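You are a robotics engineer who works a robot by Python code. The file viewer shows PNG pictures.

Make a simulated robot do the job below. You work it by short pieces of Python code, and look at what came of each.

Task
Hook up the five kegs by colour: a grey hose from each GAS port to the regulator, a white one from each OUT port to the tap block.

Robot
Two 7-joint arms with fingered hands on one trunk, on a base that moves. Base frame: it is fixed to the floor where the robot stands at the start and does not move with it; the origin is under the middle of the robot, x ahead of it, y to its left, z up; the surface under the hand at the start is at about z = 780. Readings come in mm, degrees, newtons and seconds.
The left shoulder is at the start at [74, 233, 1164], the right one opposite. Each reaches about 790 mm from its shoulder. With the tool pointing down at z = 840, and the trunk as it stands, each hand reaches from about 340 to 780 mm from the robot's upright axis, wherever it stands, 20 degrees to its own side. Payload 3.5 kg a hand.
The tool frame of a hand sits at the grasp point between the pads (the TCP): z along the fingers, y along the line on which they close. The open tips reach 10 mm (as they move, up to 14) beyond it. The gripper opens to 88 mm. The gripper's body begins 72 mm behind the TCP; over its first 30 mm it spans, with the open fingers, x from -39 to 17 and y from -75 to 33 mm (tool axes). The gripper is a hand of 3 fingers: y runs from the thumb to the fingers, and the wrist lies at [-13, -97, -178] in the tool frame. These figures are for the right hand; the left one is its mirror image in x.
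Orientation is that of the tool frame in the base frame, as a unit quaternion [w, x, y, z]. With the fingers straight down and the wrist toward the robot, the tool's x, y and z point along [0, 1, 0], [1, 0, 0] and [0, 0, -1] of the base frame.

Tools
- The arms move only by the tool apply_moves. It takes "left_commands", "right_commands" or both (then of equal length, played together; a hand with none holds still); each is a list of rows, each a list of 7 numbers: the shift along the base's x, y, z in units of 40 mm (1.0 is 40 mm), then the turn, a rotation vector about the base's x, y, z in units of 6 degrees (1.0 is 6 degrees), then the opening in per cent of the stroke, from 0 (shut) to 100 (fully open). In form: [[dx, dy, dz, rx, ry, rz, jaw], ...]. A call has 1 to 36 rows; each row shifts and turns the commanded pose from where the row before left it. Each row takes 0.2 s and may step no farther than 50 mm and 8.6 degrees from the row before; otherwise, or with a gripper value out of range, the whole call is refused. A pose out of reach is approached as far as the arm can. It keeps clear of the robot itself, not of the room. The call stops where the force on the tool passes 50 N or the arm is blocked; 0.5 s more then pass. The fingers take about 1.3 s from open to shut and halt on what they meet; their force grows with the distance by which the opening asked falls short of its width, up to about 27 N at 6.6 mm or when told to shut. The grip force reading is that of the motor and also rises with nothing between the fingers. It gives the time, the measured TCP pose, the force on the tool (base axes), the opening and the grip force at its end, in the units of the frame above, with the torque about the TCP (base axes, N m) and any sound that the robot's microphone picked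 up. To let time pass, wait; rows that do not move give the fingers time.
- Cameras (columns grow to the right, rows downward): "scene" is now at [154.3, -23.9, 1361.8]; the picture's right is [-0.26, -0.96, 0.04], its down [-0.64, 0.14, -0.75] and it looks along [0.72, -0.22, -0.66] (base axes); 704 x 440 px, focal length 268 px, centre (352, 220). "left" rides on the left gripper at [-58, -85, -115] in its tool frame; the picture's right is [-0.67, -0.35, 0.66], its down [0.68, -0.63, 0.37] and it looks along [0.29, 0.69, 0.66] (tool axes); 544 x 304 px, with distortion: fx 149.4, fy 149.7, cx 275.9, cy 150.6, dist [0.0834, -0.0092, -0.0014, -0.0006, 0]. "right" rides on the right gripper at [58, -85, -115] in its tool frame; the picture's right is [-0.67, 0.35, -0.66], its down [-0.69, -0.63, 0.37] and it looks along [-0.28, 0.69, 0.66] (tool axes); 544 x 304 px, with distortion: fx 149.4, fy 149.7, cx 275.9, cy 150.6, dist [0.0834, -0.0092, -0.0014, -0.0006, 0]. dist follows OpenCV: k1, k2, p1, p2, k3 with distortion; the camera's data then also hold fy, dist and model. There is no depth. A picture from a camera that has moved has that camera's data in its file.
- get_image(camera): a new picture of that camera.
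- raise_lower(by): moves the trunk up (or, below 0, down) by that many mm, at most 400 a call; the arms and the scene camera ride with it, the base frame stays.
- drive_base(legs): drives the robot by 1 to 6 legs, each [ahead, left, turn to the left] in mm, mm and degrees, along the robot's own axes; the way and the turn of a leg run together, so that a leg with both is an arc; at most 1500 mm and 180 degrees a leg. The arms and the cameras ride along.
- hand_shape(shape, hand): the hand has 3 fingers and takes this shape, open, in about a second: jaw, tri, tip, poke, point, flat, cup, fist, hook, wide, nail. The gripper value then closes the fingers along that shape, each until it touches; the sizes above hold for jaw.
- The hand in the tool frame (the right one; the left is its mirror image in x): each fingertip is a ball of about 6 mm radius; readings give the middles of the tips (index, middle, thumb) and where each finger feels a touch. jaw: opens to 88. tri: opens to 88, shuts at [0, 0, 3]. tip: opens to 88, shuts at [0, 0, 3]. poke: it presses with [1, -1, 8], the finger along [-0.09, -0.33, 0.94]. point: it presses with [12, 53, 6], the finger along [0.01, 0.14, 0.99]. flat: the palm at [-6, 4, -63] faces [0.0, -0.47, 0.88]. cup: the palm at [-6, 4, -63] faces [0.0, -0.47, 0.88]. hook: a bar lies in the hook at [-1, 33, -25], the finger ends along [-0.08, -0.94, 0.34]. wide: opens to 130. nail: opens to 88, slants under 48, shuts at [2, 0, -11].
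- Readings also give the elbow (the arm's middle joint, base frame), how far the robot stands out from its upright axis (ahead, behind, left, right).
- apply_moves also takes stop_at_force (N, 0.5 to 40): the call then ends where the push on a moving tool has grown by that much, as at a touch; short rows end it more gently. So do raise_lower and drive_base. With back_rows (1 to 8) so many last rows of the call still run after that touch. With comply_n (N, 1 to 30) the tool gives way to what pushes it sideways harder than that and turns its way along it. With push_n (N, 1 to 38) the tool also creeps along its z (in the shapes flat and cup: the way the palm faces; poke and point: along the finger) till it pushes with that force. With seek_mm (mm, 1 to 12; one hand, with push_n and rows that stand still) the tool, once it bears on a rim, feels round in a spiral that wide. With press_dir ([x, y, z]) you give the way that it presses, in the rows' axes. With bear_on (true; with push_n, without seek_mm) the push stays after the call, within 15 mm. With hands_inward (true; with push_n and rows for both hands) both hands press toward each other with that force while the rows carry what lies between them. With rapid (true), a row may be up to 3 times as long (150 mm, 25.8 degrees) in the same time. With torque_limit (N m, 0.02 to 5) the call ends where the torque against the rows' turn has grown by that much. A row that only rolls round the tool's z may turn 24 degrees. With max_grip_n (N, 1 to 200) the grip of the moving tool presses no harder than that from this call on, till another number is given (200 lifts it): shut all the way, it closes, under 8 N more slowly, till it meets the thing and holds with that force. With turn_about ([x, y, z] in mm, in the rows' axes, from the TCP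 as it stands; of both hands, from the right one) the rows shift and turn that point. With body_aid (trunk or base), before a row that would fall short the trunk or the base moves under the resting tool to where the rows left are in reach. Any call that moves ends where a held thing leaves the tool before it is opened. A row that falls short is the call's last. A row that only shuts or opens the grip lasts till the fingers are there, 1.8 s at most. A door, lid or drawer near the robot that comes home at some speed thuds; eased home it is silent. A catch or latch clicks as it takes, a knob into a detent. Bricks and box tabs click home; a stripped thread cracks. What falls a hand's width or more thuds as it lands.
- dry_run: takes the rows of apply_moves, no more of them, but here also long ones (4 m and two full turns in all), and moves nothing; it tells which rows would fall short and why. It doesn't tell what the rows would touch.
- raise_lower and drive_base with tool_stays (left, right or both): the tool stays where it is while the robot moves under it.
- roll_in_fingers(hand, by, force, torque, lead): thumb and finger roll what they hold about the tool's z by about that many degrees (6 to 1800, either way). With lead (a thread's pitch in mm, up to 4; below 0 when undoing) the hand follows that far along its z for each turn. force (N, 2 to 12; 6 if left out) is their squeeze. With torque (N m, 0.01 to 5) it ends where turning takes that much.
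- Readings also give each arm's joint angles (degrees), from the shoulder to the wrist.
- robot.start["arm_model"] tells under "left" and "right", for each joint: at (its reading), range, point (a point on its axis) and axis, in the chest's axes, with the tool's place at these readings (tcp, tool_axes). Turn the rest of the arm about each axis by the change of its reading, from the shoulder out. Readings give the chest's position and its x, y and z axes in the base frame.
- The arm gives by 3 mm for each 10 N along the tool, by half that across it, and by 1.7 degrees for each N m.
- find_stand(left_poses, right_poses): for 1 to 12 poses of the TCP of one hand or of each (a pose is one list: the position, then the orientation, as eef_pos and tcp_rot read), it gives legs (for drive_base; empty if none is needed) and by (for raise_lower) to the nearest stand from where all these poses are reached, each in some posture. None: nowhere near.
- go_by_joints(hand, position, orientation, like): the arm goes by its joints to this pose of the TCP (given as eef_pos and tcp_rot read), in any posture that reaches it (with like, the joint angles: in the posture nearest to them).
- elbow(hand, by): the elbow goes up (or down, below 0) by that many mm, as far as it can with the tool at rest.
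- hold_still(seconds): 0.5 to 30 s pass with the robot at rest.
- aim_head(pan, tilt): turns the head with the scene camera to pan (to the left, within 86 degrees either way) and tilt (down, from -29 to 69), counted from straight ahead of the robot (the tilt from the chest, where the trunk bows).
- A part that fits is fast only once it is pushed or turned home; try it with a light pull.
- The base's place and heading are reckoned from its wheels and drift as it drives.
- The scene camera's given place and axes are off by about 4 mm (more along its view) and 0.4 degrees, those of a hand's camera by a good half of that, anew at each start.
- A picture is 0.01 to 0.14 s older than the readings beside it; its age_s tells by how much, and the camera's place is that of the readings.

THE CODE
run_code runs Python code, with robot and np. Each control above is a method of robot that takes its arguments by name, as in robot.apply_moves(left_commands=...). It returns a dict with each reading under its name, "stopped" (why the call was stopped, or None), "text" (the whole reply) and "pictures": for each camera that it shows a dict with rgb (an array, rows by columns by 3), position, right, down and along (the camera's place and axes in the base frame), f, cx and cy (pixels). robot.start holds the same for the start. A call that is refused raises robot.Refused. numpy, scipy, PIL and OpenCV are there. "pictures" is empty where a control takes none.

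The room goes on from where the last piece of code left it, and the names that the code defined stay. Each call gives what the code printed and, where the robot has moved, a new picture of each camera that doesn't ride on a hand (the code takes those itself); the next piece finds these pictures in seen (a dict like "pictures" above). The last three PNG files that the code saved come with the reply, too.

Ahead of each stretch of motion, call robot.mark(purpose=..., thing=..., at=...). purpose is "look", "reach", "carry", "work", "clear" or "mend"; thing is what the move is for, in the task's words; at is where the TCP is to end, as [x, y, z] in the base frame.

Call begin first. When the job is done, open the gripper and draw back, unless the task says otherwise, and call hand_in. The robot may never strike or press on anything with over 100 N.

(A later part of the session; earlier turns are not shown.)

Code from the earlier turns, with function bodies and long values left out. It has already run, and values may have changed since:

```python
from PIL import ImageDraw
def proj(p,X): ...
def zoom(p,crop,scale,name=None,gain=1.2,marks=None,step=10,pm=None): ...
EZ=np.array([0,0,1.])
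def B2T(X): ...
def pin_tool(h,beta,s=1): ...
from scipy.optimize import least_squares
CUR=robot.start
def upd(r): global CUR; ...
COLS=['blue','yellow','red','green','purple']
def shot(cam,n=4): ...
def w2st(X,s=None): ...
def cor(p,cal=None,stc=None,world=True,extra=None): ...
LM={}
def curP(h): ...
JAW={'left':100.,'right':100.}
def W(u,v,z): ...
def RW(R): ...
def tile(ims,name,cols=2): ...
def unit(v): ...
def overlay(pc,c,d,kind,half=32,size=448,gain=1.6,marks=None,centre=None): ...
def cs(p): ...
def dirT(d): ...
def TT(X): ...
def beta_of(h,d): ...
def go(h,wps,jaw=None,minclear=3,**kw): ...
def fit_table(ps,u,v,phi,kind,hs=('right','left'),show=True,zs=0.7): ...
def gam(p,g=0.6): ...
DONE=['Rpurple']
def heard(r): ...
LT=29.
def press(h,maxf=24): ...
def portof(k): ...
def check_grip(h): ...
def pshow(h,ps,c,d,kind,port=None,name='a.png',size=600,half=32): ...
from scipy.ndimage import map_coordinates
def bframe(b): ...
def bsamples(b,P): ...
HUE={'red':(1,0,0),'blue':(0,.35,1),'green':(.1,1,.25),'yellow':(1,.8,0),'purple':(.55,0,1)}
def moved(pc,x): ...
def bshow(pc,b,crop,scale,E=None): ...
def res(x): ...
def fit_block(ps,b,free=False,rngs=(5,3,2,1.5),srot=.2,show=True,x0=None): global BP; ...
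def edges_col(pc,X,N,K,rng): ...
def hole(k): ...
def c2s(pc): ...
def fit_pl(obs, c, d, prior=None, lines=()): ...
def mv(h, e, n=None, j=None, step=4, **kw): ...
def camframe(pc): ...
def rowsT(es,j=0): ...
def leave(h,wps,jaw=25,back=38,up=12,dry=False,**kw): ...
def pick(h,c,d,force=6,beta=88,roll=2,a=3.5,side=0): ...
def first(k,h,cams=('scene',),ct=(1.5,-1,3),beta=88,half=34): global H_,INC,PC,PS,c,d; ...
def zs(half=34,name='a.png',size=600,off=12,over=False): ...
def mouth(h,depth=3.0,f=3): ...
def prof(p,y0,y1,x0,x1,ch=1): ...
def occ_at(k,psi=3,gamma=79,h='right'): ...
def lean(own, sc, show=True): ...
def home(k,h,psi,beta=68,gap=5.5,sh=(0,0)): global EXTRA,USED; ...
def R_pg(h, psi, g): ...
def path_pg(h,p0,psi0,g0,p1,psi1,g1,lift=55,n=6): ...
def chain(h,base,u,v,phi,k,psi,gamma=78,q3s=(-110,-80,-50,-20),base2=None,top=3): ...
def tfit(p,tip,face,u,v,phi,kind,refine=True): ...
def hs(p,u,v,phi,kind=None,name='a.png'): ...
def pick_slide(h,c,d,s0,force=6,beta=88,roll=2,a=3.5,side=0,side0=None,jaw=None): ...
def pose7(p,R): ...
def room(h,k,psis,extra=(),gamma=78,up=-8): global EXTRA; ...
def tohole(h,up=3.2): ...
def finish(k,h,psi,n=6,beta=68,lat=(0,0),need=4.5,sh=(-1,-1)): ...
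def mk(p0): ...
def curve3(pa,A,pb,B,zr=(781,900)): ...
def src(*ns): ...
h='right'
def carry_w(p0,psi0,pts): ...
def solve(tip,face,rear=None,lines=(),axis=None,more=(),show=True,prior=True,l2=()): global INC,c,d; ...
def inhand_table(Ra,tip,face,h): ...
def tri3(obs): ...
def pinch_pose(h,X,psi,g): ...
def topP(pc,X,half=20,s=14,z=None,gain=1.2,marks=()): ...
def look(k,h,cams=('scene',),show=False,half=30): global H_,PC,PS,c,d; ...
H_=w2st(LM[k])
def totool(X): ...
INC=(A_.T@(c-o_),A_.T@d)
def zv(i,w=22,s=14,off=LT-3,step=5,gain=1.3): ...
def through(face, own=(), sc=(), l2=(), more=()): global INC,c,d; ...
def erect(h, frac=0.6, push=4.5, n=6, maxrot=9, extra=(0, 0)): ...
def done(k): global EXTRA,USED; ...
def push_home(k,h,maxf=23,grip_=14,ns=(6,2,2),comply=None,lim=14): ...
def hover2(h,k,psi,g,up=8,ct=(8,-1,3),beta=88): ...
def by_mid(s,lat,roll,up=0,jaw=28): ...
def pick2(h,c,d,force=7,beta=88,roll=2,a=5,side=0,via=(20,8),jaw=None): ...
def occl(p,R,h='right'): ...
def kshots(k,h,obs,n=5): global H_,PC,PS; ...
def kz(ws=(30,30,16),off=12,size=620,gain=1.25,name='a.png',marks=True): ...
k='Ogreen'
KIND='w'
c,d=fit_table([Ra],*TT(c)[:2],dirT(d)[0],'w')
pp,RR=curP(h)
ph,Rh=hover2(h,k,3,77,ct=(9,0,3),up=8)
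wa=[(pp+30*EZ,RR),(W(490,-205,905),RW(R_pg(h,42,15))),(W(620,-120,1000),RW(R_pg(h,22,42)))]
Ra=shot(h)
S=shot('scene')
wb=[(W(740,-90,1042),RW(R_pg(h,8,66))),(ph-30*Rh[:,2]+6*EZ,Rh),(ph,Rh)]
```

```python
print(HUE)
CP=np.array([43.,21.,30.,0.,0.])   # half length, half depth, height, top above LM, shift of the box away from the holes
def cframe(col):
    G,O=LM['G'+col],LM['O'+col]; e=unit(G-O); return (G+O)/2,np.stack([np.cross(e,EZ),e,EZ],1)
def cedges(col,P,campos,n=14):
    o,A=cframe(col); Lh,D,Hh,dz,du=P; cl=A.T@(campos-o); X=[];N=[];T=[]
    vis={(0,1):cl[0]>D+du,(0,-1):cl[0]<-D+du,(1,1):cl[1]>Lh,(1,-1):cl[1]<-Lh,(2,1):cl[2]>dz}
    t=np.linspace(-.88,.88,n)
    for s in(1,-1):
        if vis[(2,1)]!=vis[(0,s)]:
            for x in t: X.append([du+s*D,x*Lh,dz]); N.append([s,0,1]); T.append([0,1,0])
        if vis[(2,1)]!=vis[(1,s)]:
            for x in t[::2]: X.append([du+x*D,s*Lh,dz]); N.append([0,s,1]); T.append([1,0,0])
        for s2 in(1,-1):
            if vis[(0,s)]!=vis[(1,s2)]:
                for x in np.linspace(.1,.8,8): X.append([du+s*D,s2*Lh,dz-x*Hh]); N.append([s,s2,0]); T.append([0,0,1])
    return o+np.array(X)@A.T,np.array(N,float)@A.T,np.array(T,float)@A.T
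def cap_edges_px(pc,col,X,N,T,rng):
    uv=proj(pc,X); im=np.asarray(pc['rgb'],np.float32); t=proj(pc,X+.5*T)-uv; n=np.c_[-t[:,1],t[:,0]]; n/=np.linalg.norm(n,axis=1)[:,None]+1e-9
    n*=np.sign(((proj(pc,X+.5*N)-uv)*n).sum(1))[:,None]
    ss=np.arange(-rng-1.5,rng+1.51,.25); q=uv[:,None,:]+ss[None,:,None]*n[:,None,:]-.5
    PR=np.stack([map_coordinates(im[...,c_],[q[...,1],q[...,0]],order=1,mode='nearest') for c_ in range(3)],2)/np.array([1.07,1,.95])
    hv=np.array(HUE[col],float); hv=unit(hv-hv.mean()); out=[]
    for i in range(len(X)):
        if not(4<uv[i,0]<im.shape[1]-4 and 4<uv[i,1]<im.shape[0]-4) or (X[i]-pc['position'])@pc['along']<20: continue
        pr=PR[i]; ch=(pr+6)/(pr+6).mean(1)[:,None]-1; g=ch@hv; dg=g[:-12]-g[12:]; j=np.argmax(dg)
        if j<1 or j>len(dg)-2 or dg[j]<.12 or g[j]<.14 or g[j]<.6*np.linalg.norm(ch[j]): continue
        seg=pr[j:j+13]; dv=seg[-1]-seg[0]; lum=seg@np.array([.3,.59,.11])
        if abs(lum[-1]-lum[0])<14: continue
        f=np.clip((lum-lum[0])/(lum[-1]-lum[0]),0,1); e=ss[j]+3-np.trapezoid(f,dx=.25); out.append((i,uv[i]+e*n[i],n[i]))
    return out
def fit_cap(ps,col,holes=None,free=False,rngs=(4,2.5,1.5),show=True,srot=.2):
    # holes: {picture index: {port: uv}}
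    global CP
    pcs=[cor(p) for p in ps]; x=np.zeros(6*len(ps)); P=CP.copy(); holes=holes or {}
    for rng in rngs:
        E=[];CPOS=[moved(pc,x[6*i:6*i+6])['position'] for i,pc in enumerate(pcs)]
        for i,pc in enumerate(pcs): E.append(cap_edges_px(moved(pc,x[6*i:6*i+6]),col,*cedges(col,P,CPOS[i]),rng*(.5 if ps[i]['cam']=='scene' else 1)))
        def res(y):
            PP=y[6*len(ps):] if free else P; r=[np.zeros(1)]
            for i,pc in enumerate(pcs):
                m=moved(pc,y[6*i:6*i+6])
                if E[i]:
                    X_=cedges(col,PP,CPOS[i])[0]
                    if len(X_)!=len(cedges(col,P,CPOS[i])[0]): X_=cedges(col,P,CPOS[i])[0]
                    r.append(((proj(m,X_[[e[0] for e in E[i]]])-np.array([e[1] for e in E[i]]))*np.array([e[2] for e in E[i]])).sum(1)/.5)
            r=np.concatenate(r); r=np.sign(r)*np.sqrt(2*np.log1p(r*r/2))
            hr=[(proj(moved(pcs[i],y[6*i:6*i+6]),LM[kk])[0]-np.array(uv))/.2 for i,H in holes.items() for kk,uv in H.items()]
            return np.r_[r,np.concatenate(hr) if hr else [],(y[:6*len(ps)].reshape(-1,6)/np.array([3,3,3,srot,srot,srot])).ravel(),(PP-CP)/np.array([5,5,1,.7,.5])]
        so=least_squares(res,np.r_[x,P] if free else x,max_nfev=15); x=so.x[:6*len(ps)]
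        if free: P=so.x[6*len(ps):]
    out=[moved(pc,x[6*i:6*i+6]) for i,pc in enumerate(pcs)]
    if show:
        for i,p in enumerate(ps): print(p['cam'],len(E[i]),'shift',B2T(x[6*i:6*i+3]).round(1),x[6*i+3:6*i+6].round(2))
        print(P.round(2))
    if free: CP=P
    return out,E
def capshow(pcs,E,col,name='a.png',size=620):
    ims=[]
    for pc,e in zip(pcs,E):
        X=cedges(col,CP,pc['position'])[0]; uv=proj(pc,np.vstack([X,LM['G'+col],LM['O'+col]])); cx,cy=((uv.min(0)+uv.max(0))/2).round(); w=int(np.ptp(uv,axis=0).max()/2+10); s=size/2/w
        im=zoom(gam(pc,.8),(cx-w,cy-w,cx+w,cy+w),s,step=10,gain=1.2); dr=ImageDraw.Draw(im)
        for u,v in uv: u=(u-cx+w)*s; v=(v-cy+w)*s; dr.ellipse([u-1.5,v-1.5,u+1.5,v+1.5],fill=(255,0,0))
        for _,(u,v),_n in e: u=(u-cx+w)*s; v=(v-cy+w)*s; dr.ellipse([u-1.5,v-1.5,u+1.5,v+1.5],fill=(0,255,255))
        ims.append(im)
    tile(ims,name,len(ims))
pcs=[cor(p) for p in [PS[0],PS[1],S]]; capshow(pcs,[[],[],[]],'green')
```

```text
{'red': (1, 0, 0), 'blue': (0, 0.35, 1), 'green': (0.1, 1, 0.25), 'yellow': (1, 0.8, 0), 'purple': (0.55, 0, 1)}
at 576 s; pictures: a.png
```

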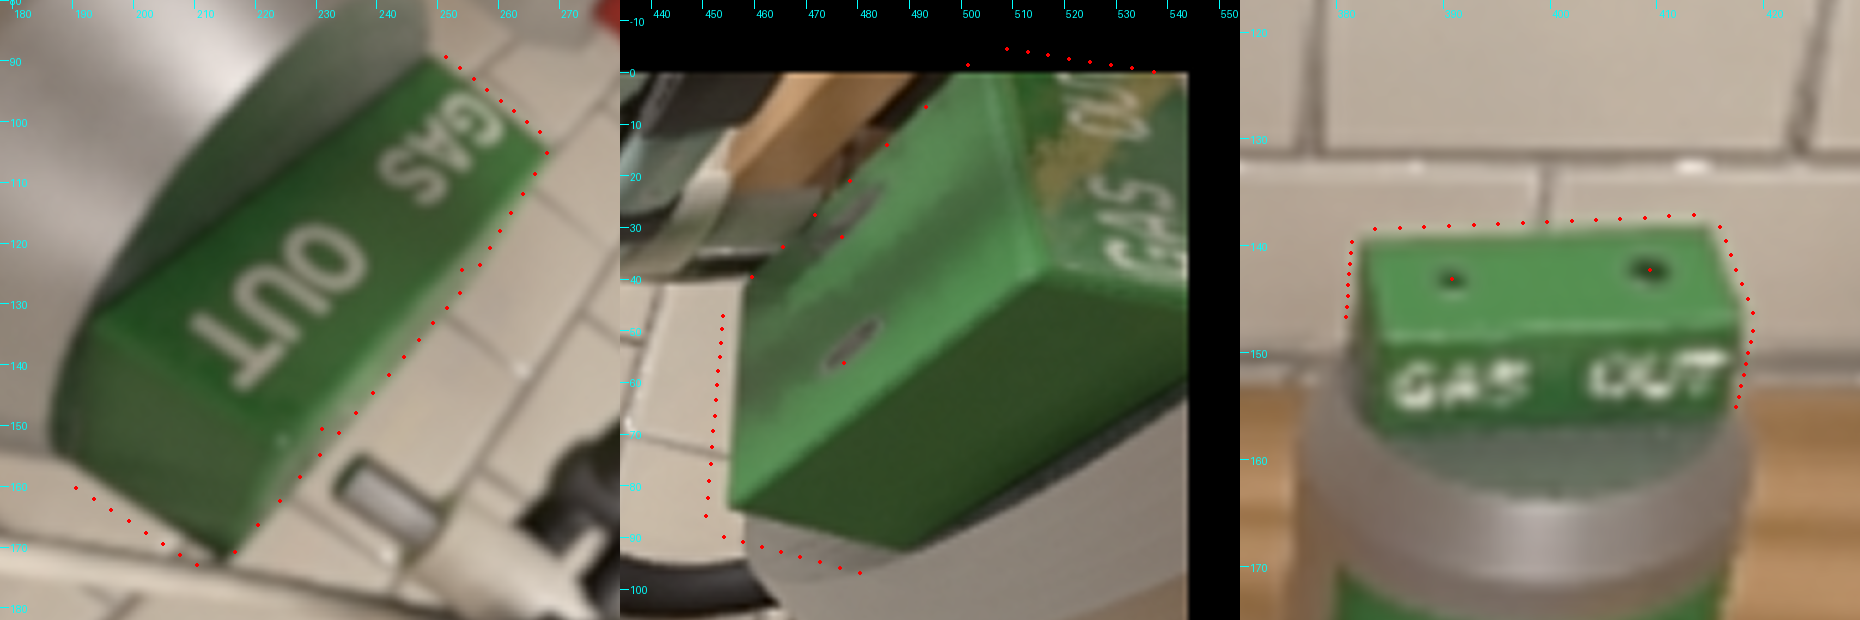

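```python
CP=np.array([40.5,18.,30.,0.,0.])
pcs,E=fit_cap([PS[0],PS[1],S],'green',holes={1:{'Ggreen':(478.5,52.9),'Ogreen':(478.2,28.4)},2:{'Ggreen':(390.6,143.1),'Ogreen':(409.3,142.2)}},free=True,rngs=(4,3,2,1.5))
capshow(pcs,E,'green')
```

```text
right 26 shift [ 1.2 -0.7  3.6] [ 0.02 -0.05 -0.02]
left 25 shift [ 2.4 -1.1 -2.1] [0.   0.   0.13]
scene 24 shift [-0.6 -0.2  0.4] [-0.02 -0.01 -0.01]
[42.31 18.48 30.   -0.64  0.14]
at 576 s; pictures: a.png
```

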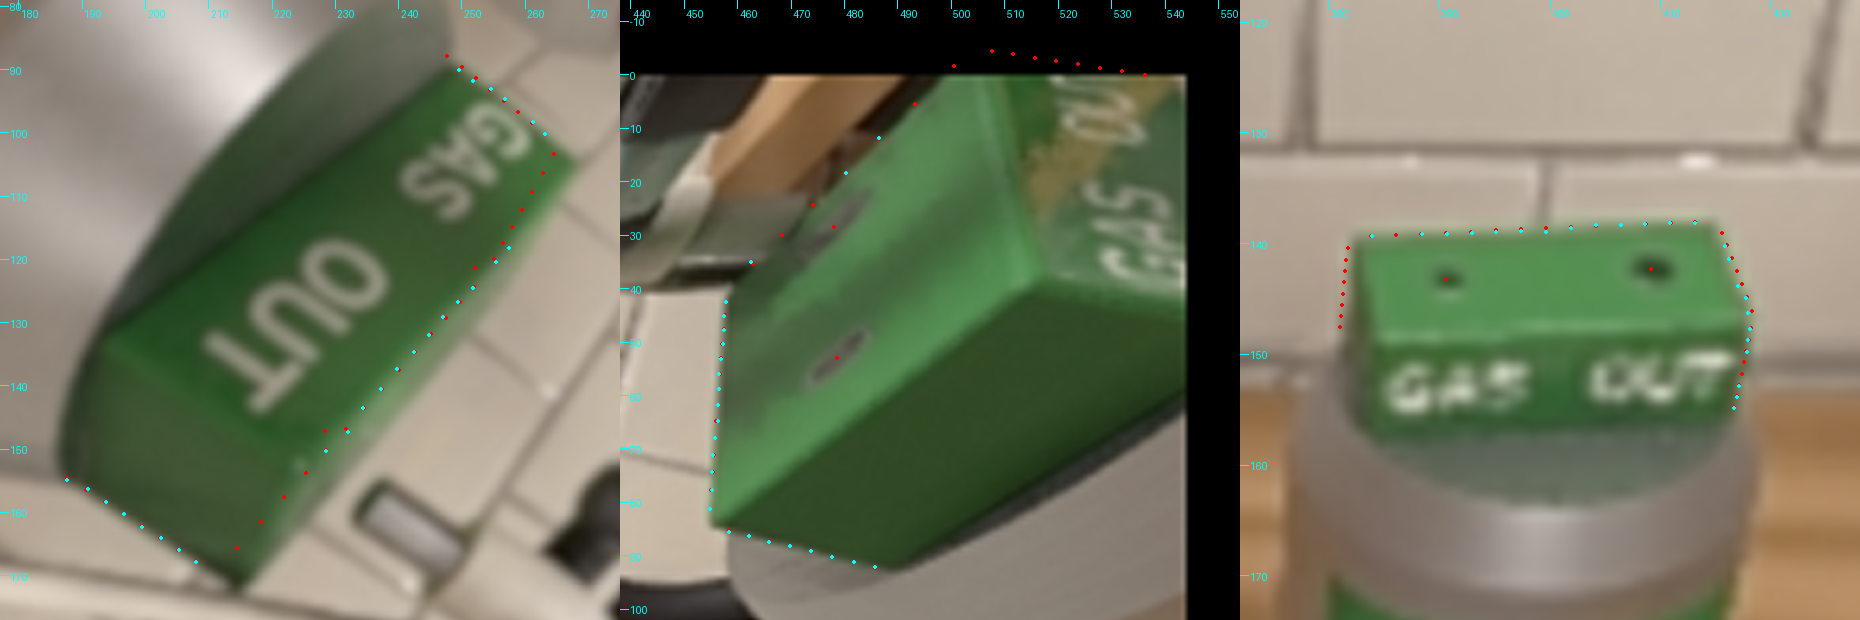

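```python
_ce=cedges
def cedges(col,P,campos,n=14):
    X,N,T=_ce(col,P,campos,n); o,A=cframe(col); w=campos-o
    if w[2]<.24*np.linalg.norm(w): m=np.abs(T[:,2])>.5; return X[m],N[m],T[m]
    return X,N,T
def corner(col,s):
    o,A=cframe(col); return o+A@np.array([CP[4]+s[0]*CP[1],s[1]*CP[0],CP[3]])
for col in COLS:
    for nm,s in(('FL',(-1,1)),('FR',(-1,-1)),('BL',(1,1)),('BR',(1,-1))): pass
def fit_cap2(ps,col,holes=None,corners=None,**kw):
    global LM
    L0=LM; LM=dict(L0); holes={i:dict(H) for i,H in (holes or {}).items()}
    for i,Cn in (corners or {}).items():
        for nm,uv in Cn.items(): LM[nm]=corner(col,{'FL':(-1,1),'FR':(-1,-1),'BL':(1,1),'BR':(1,-1)}[nm]); holes.setdefault(i,{})[nm]=uv
    try: return fit_cap(ps,col,holes=holes,**kw)
    finally: LM=L0
CP=np.array([41.8,18.3,30.,-.5,0.])
HO={1:{'Ggreen':(478.5,52.9),'Ogreen':(478.2,28.4)},2:{'Ggreen':(390.6,143.1),'Ogreen':(409.3,142.2)}}
pcs,E=fit_cap2([PS[0],PS[1],S],'green',holes=HO,corners={0:{'FL':(268.2,104.8),'BR':(215,173.3)}},free=True,rngs=(3,2,1.5)); capshow(pcs,E,'green',name='b.png')
PC=[c2s(p) for p in pcs]
pp,RR=curP(h); c=pp+RR@np.array([9,0,3]); d=RR@pin_tool(h,88)
def ksolve(tip,face,tip2,face2=None,l2=(),axis=None,show=True,s2=.7):
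    global c,d,INC
    obs=[(PC[0],LT,tip,.4),(PC[0],13,face,.5),(PC[1],LT,tip2,s2)]+([(PC[1],13,face2,s2*1.3)] if face2 else [])
    c,d=fit_pl(obs,c,d,lines=[(PC[1],uv,s2) for uv in l2]+([(PC[0],axis,1.)] if axis else []))
    print('beta %.0f'%beta_of(h,d),'dir',B2T(d).round(2),'tip-hole',B2T(c+LT*d-H_).round(1)); o_,A_=camframe(PC[0]); INC=(A_.T@(c-o_),A_.T@d)
    if show: tile([overlay(gam(p,.8),c,d,KIND,size=560,marks=[H_],centre=c+20*d,gain=1.2,half=24) for p in PC[:2]],'a.png',2)
ksolve((235.3,158.2),(247.8,167.5),(465.3,31.2),l2=[(452,32.2)])
```

```text
right 14 shift [ 1.9  1.  -1.2] [ 0.21  0.05 -0.05]
left 24 shift [ 2.9 -2.1 -2.5] [-0.01  0.01  0.12]
scene 26 shift [ 1.2 -0.3 -0.8] [ 0.02 -0.03 -0.02]
[40.97 19.22 30.   -1.07 -0.16]
res [-0.2 -0.1  0.6  0.5  0.5  0.  -0.4] tip sd [0.4 0.5 0.3]
beta 91 dir [-0.24 -0.13 -0.96] tip-hole [ 4.5 -1.5  6.2]
at 576 s; pictures: b.png, a.png
```

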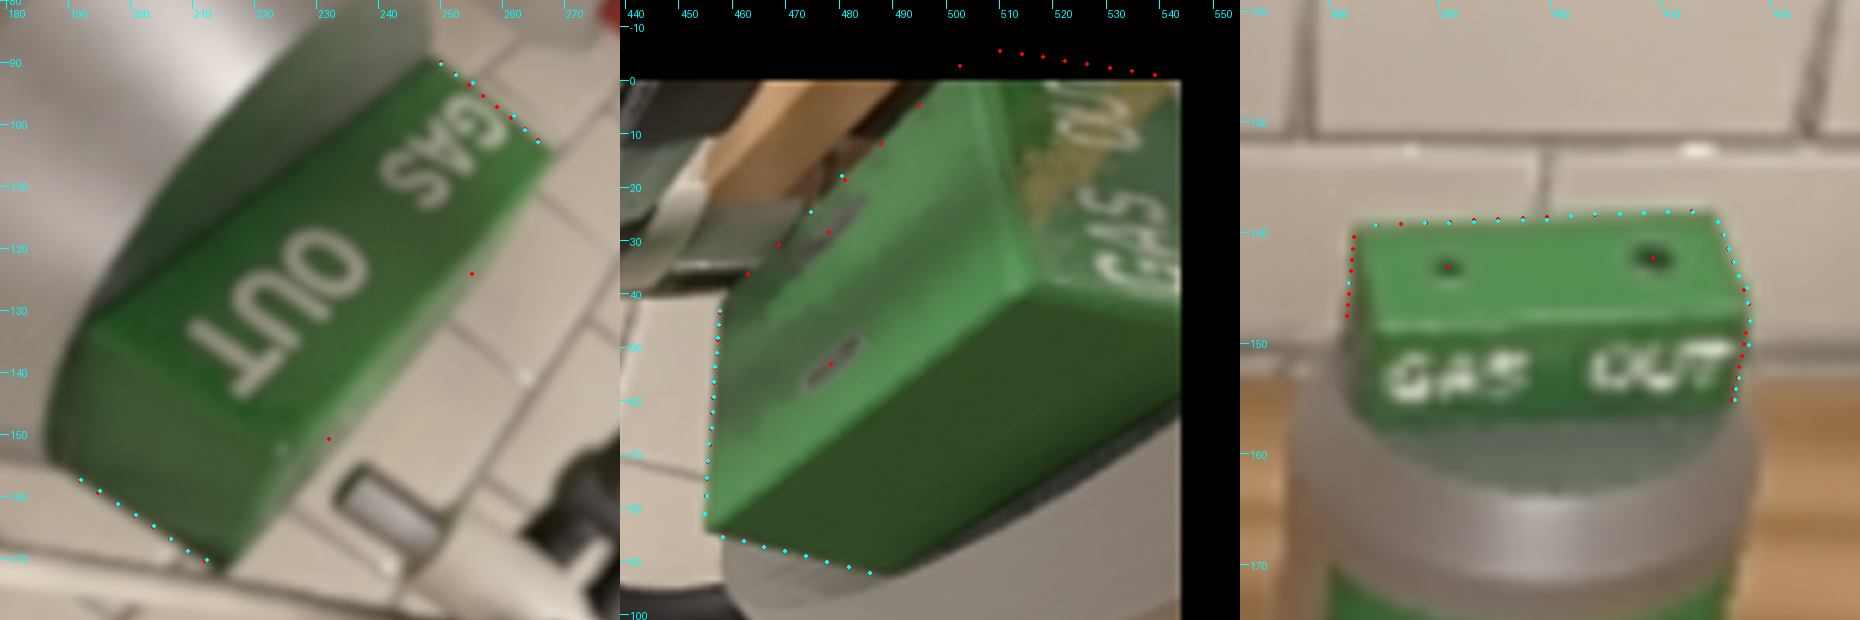

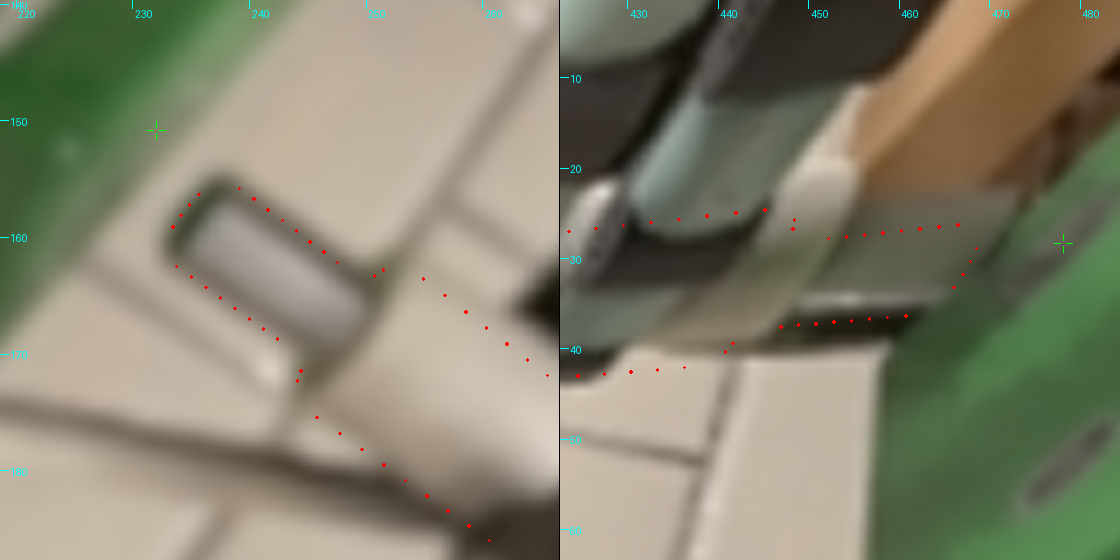

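```python
ksolve((235.3,158.0),(247.8,167.5),(468.3,28.5),face2=(449.5,29.5),show=False)
robot.mark(purpose='work',thing='insert the white plug in the mint keg OUT port',at=[float(x) for x in portof(k)+np.array([0,0,25])])
tohole(h,up=3)
def klook(k,h,obs,holes=None,w=(22,22),show=True):
    global PS,PC,c,d,H_
    PS=[shot(h,5),shot(obs,5)]; H_=w2st(LM[k]); pcs,E=fit_cap2(PS,k[1:],holes=holes,rngs=(4,2.5,1.5),show=False); PC=[c2s(p) for p in pcs]
    print([len(e) for e in E],[B2T(p['position']-cs(q)['position']).round(1).tolist() for p,q in zip(PC,PS)])
    o_,A_=camframe(PC[0]); c=o_+A_@INC[0]; d=A_@INC[1]; print('tip-hole',B2T(c+LT*d-H_).round(1),'dir',B2T(d).round(2),'hole px',[proj(p,H_)[0].round(1).tolist() for p in PC])
    if show: tile([overlay(gam(p,.8),c,d,KIND,size=640,marks=[H_],centre=c+22*d,gain=1.2,half=w_) for p,w_ in zip(PC,w)],'a.png',2)
klook(k,h,'left',holes=HO and {1:HO[1]})
```

```text
res [-1.1 -0.8  0.9  0.3  0.3 -0.1 -1.8 -0.7] tip sd [0.4 0.4 0.3]
beta 87 dir [-0.17 -0.08 -0.98] tip-hole [ 2.5 -2.7  5.8]
ok [ 843.4  -78.4 1015.9] F [ 0.1 -0.3 -0.1] [[6.0, 10.0, 4.3], [-10.0, 8.8, 3.6], [-2.5, -11.1, 3.2]] []
[14, 24] [[2.6, 1.5, 0.0], [3.0, -2.3, -2.6]]
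tip-hole [-0.1 -1.2  4.1] dir [-0.17 -0.08 -0.98] hole px [[231.8, 154.4], [478.1, 28.3]]
at 578 s; pictures: scene, a.png
```

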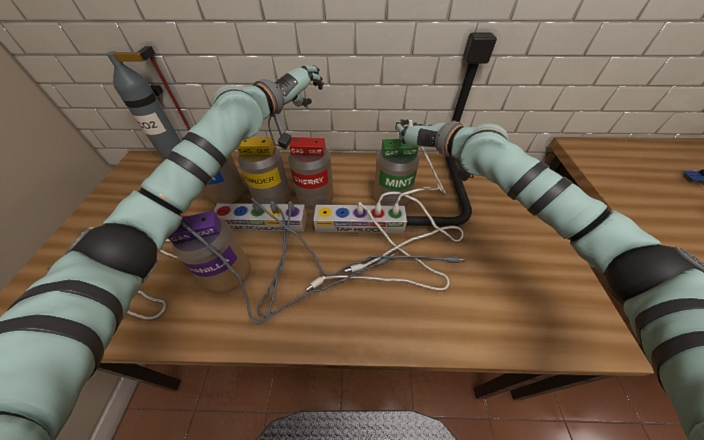

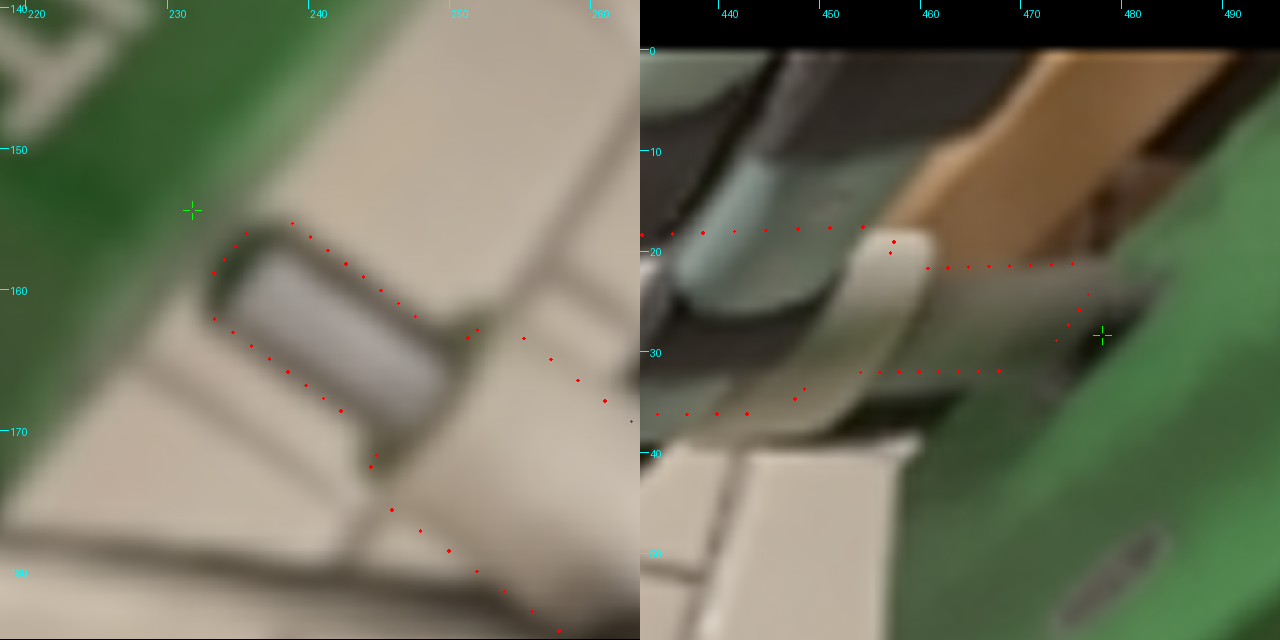

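```python
ksolve((235.3,158.2),(247.7,167.6),(474,26.8),face2=(455,28.3),show=False)
def feed(h,depth=4.5,f=2.5):
    e=-B2T(c+LT*d-H_); dd=B2T(d); pb=curP(h)[0]; a1=np.array([e[0]-dd[0],e[1]-dd[1],e[2]+1.0]); n=max(2,int(np.ceil(np.linalg.norm(a1)/1.8))); m=int(np.ceil((depth+1)/1.5))
    r=upd(robot.apply_moves(**{h+'_commands':rowsT([tuple(a1/n)]*n+[(dd[0]*1.0,dd[1]*1.0,-1.5)]*m)},stop_at_force=f))
    off=B2T(curP(h)[0]-pb); print('stopped' if r['stopped'] else 'free',off.round(1),'depth by kinematics %.1f'%(e[2]-off[2]),B2T(r[h+'_force']).round(1),CUR[h+'_fingertips'],heard(r))
feed(h); klook(k,h,'left',holes={1:HO[1]})
```

```text
res [-1.6 -1.4  0.8 -0.  -0.3 -0.6 -2.8 -1.4] tip sd [0.4 0.4 0.3]
beta 87 dir [-0.17 -0.09 -0.98] tip-hole [-0.2 -1.4  4. ]
stopped [ 0.1  2.  -4.9] depth by kinematics 0.9 [-1.   0.3  0.9] [[6.0, 10.0, 4.3], [-9.8, 8.9, 3.4], [-2.5, -11.1, 3.2]] []
[14, 24] [[1.7, 2.3, 0.0], [3.1, -2.4, -2.7]]
tip-hole [ 0.2  0.3 -2.6] dir [-0.17 -0.09 -0.98] hole px [[236.8, 159.4], [478.1, 28.3]]
at 579 s; pictures: scene, a.png
```

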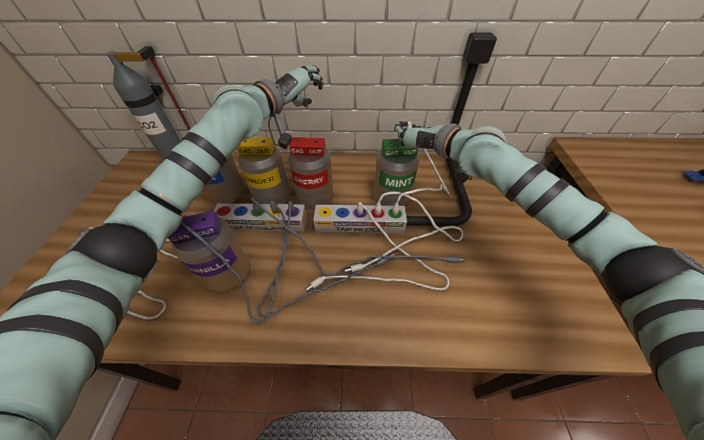

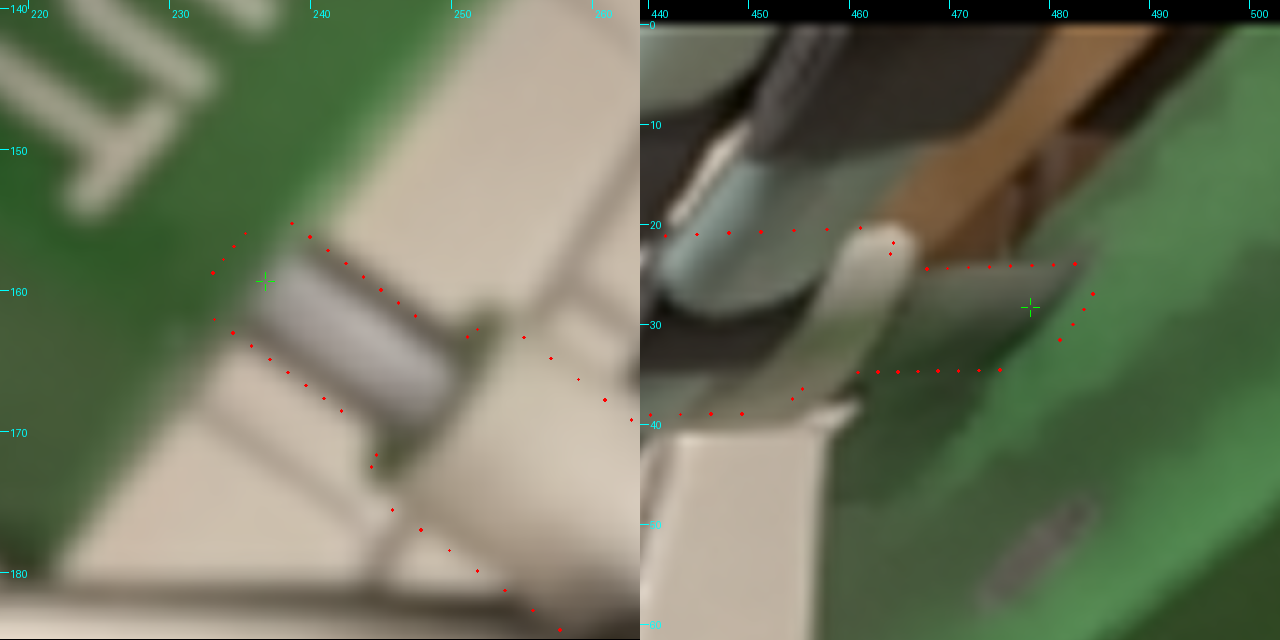

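```python
erect(h,frac=.7,push=4,n=5,maxrot=7)
klook(k,h,'left',holes={1:HO[1]})
```

```text
None asked [-6.6 -3.3  0.1] got [-6.8 -2.5 -1.9] [0.3 1.1 2.1] [[6.0, 10.0, 4.3], [-10.6, 9.4, 2.6], [-2.5, -11.1, 3.2]] []
[15, 24] [[2.5, 0.9, 0.0], [3.5, -3.0, -2.9]]
tip-hole [-1.7 -0.5 -4. ] dir [-0.06 -0.03 -1.  ] hole px [[237.6, 160.6], [478.1, 28.3]]
at 581 s; pictures: scene, a.png
```

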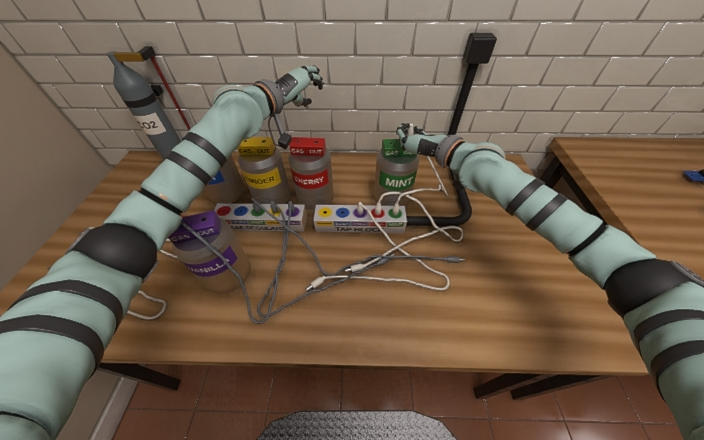

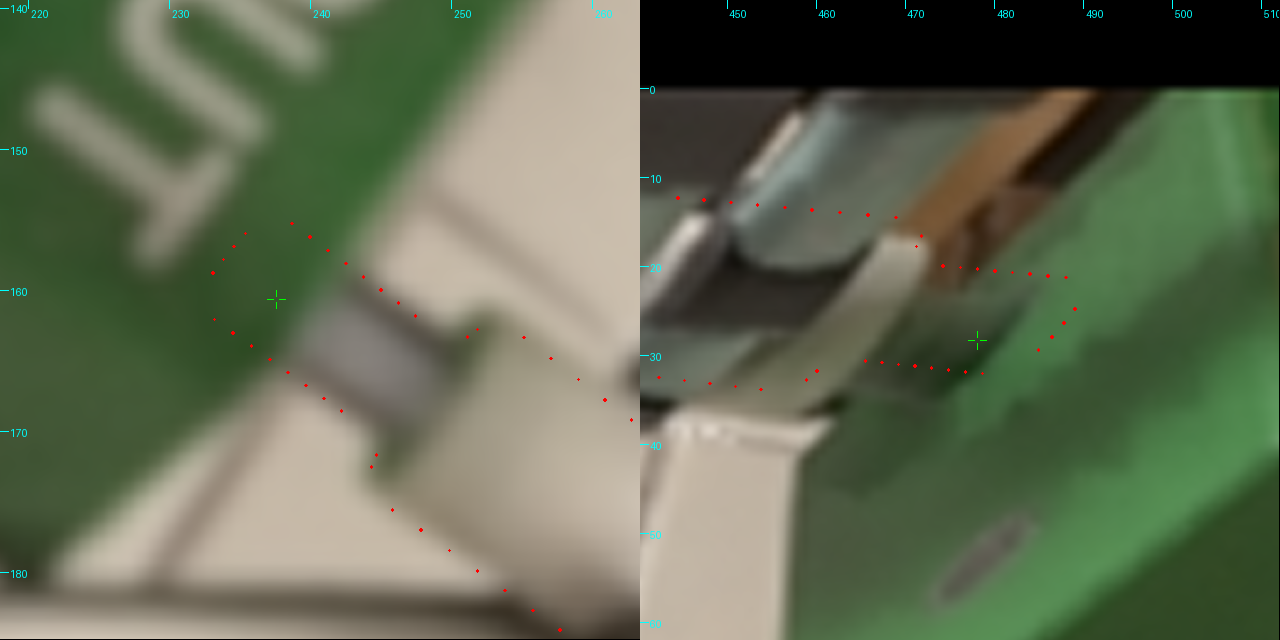

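```python
def sink(h,n=4,f=7,lat=(0,0),comply=1):
    pb=curP(h)[0]; kw=dict(comply_n=comply) if comply else {}
    r=upd(robot.apply_moves(**{h+'_commands':rowsT([(lat[0]/n,lat[1]/n,-1.5)]*n)},stop_at_force=f,max_grip_n=11,**kw)); off=B2T(curP(h)[0]-pb)
    print('stopped' if r['stopped'] else 'free',off.round(1),B2T(r[h+'_force']).round(1),CUR[h+'_fingertips'],heard(r)); return off[2]
dz=sink(h)
if dz<-3.5: ok=push_home(k,h,comply=1.5); print(ok)
klook(k,h,'left',holes={1:HO[1]},w=(30,26))
```

```text
free [-0.5 -0.8 -4.3] [-0.7  0.6  5.6] [[5.1, 11.4, 4.5], [-9.4, 9.8, 5.0], [-2.3, -11.2, 3.5]] []
False F [-0.45  1.22 14.8 ] moved [-0.64  0.3  -4.  ] [] [[6.8, 10.0, 4.0], [-9.4, 9.8, 5.0], [-5.3, -11.0, 1.7]]
False F [-0.17  0.47 17.6 ] moved [ 0.13  1.97 -6.8 ] [] [[5.7, 10.0, 4.4], [-9.7, 11.4, 4.0], [-6.7, -10.3, 2.7]]
False F [ 0.6   0.11 18.8 ] moved [ 0.25 -0.97 -7.8 ] [] [[5.1, 8.7, 3.8], [-9.7, 11.4, 4.0], [-8.5, -10.0, 2.2]]
False
[14, 22] [[2.7, 1.4, 0.0], [8.1, -7.7, -6.1]]
tip-hole [ -2.8  -0.6 -16. ] dir [-0.05 -0.03 -1.  ] hole px [[247.2, 168.2], [478.0, 28.3]]
at 585 s; pictures: scene, a.png
```

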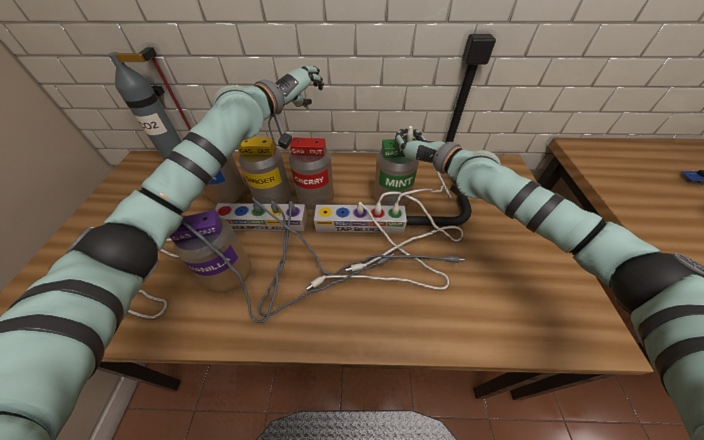

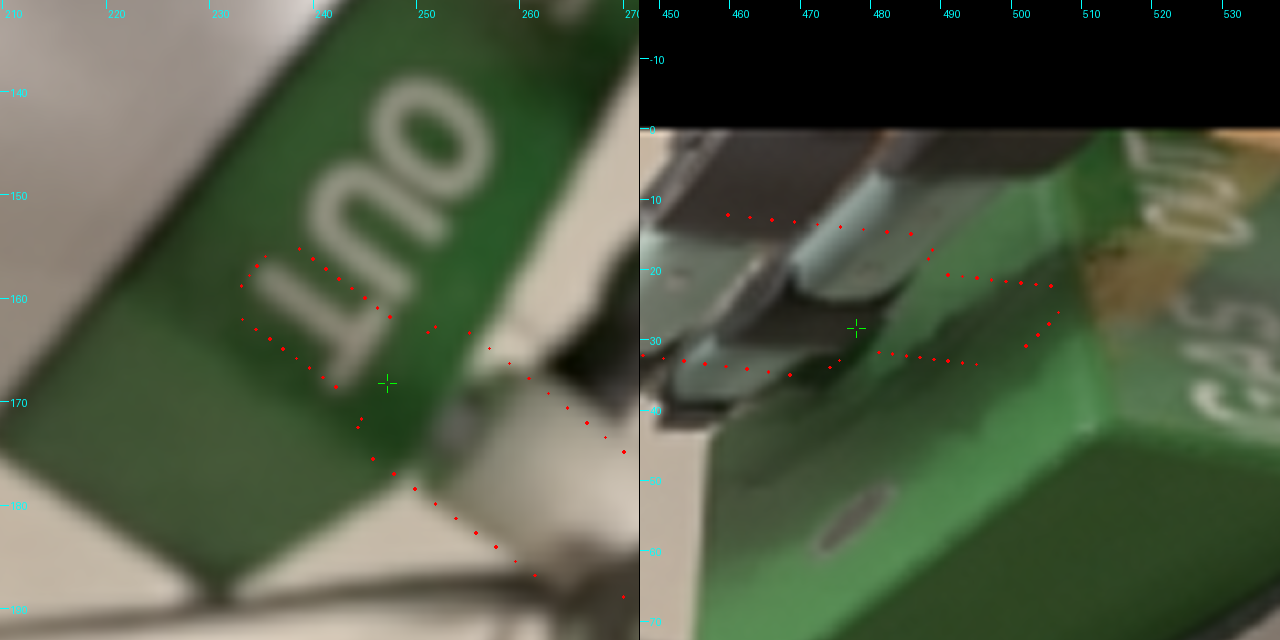

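```python
r=upd(robot.apply_moves(right_commands=[[0,0,4.5/40,0,0,0,0]]))
ok=home(k,h,3,beta=78,gap=7.5,sh=(-2.5,-1.2)); print(DONE)
klook(k,h,'left',w=(30,26))
```

```text
neck off [-1.97  2.13 -5.7 ] None
  -> [ 1.17 -1.19 -6.2 ]
shut [[5.4, 12.0, 4.1], [-9.2, 0.0, 4.5], [-0.2, -8.2, 2.6]] [[6.1, 8.0, 4.3], None, [1.9, -3.4, 4.9]]
True F [-1.06 -1.46  6.5 ] moved [ 0.9  -2.44 -4.9 ] []
no snap
['Rpurple', 'Gpurple', 'Tred', 'Tpurple', 'Tgreen', 'Rgreen', 'Ryellow']
[13, 24] [[2.9, 0.4, 0.0], [2.0, 0.9, 0.7]]
tip-hole [-1.3  2.2 -3.6] dir [-0.13  0.19 -0.97] hole px [[237.1, 161.7], [477.4, 30.7]]
at 593 s; pictures: scene, a.png
```

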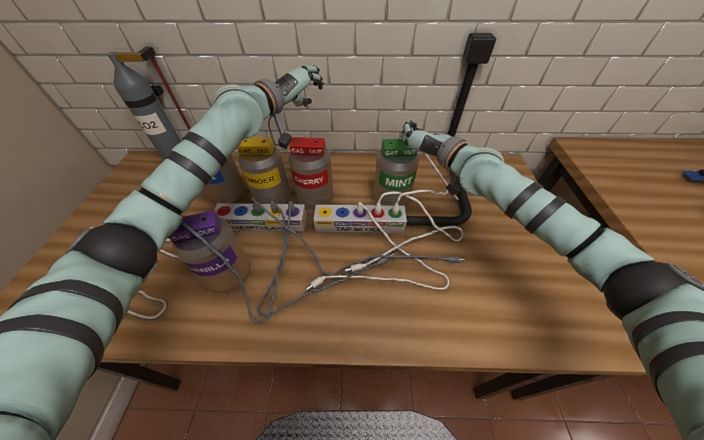

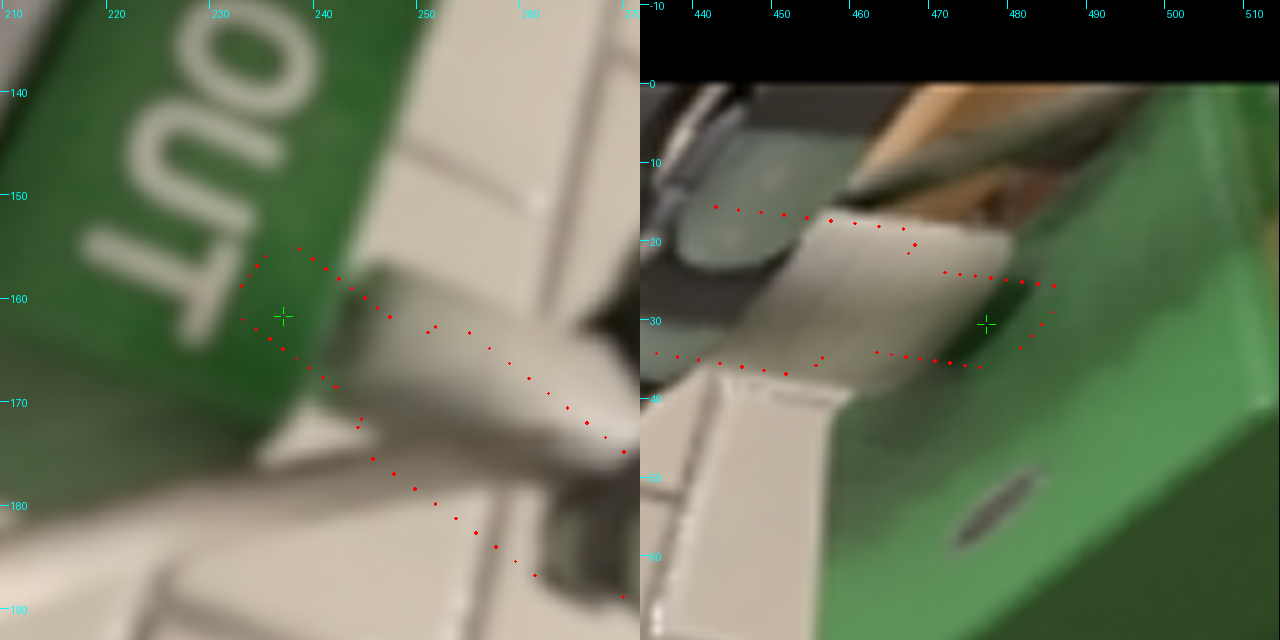

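```python
print(CUR['stopped'], CUR.get('right_touch'), CUR['right_fingertips'], CUR['right_grip_force'])
ok=push_home(k,h,ns=(5,2,2,2),comply=None,maxf=24,lim=13); print(ok, CUR['stopped'])
klook(k,h,'left',w=(30,26))
```

```text
stopped in row 11 (right hand): the force on the tool changed by as much as was asked; the commanded pose now lies on the row's line, as far along as the tool got [[5.9, 10.1, 4.0], None, [-2.7, 0.1, 2.8]] [[4.2, 12.7, 4.2], [-10.0, 0.9, 2.2], [-2.2, -2.9, 2.4]] 14.0
False F [-1.39 -1.15 19.3 ] moved [-0.03  0.95 -1.8 ] [] [[4.3, 13.6, 4.0], [-10.0, 0.9, 2.2], [-3.8, -2.9, 2.6]]
False F [-0.52 -2.64 23.3 ] moved [-0.81 -0.4  -3.5 ] [] [[4.3, 13.6, 4.0], [-10.5, 2.2, 1.6], [-4.1, -3.2, 0.0]]
False None
[13, 23] [[3.7, 2.0, 0.0], [0.4, 1.5, -0.0]]
tip-hole [-1.1  3.3 -6.2] dir [-0.12  0.2  -0.97] hole px [[239.4, 163.7], [475.4, 33.3]]
at 595 s; pictures: scene, a.png
```

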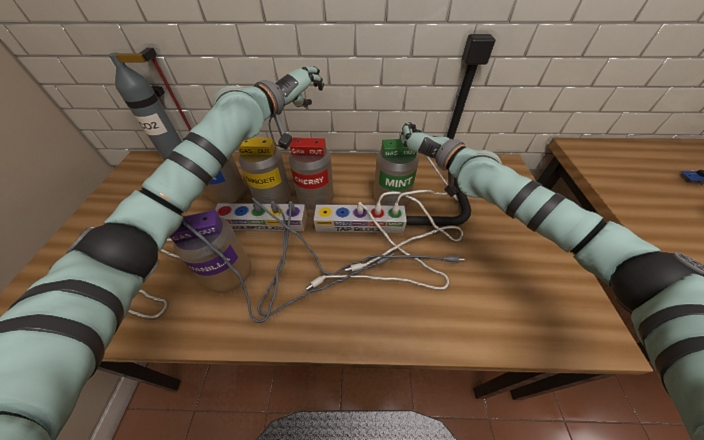

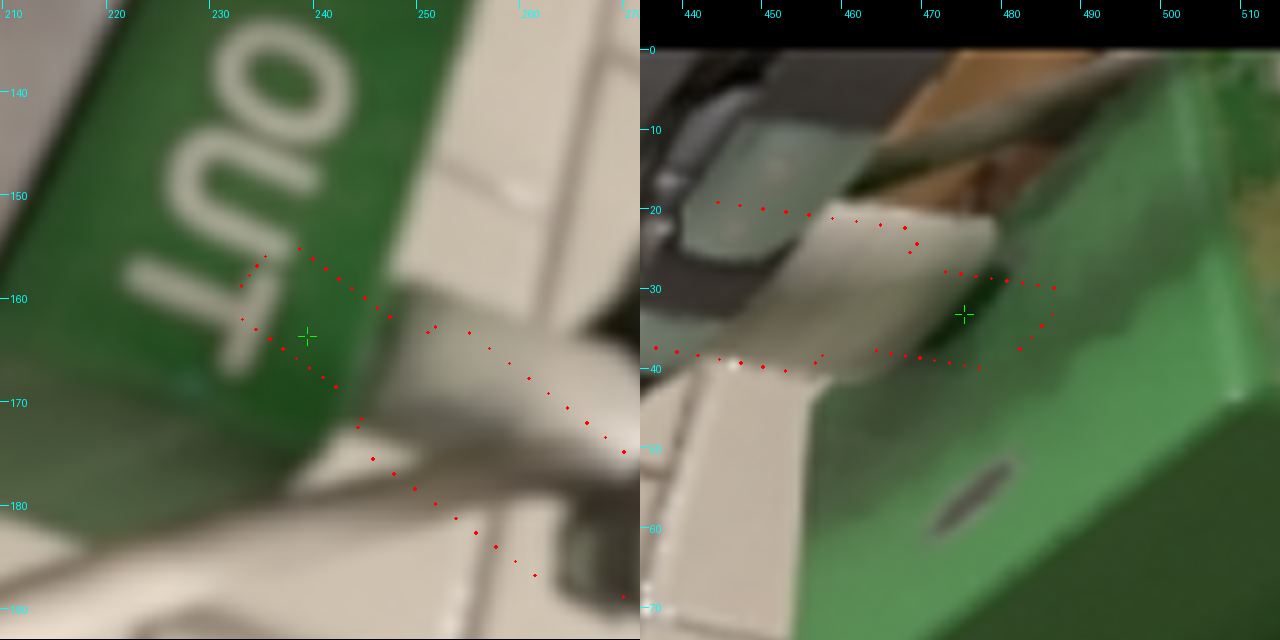

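```python
pb=curP(h)[0]
for i in range(3):
    r=upd(robot.apply_moves(right_commands=[[0,0,-1.5/40,0,0,0,0]]*2,comply_n=1.5)); print(B2T(r[h+'_force']),B2T(curP(h)[0]-pb),heard(r),CUR[h+'_fingertips'],r['stopped'])
    if heard(r): done(k); break
    if r[h+'_force'][2]>31: break
klook(k,h,'left',w=(30,26))
```

```text
[-1.09 -3.7  21.  ] [ 0.36  0.77 -3.4 ] ['heard: snap'] [[4.3, 13.6, 4.0], [-10.5, 2.2, 1.6], [-4.1, -3.2, 0.0]] None
[14, 22] [[3.0, 1.4, 0.0], [0.7, 0.7, -0.4]]
tip-hole [ -1.6   2.3 -10.7] dir [-0.13  0.19 -0.97] hole px [[243.9, 164.8], [475.8, 32.9]]
at 596 s; pictures: scene, a.png
```

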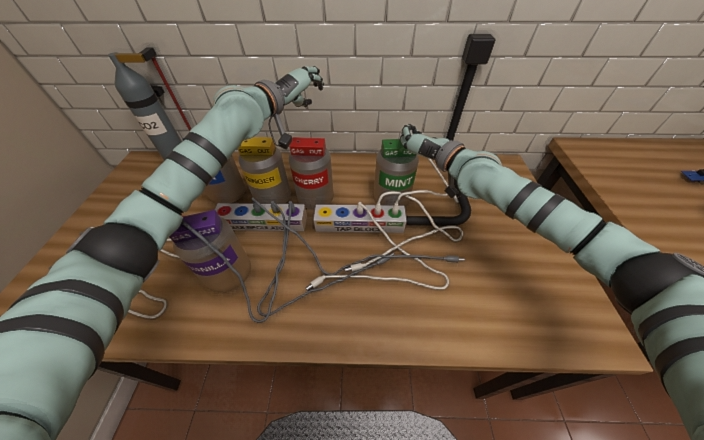

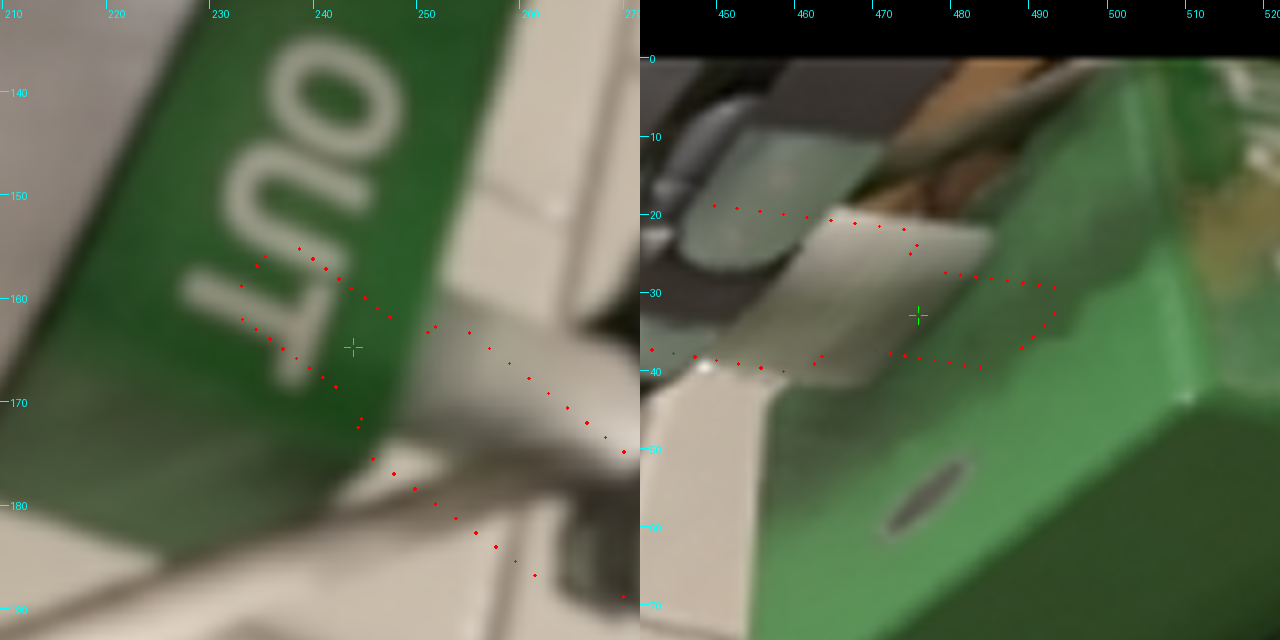

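```python
pp,RR=curP(h)
w=[(pp+W(-32,0,22)-W(0,0,0),RR),(W(720,-80,1075),RW(R_pg(h,5,62))),(W(580,-110,1070),RW(R_pg(h,5,45)))]
robot.mark(purpose='clear',thing='white plug seated in the mint keg OUT port',at=[float(x) for x in w[-1][0]])
r=upd(robot.apply_moves(right_commands=[[0,0,4/40,0,0,0,0],[0,0,4/40,0,0,0,14],[0,0,3/40,0,0,0,28]])); JAW[h]=28
go(h,w,minclear=-3); print(B2T(CUR['left_elbow']),B2T(CUR['right_elbow']),CUR['stands out'])
S=shot('scene',10); La=shot('left',6)
tile([zoom(gam(S,.8),(340,100,500,260),5,step=10,gain=1.1),zoom(gam(S,.75),(10,180,210,340),5,step=10,gain=1.2)],'a.png',2)
```

```text
t 600.2 stop=None | T [ 579.5 -109.6 1069. ] F [0.1 0.8 0.7] w 25.2 gf 0.1 q [ 47  71 -19 134  96 -68 -21] || right joints allow a turn about the tool's z of: [40.0, -220.0]
[ 446.07  368.28 1050.8 ] [ 340.03 -457.32 1097.9 ] [784.0, 244.0, 401.0, 568.0]
at 600 s; pictures: scene, a.png
```

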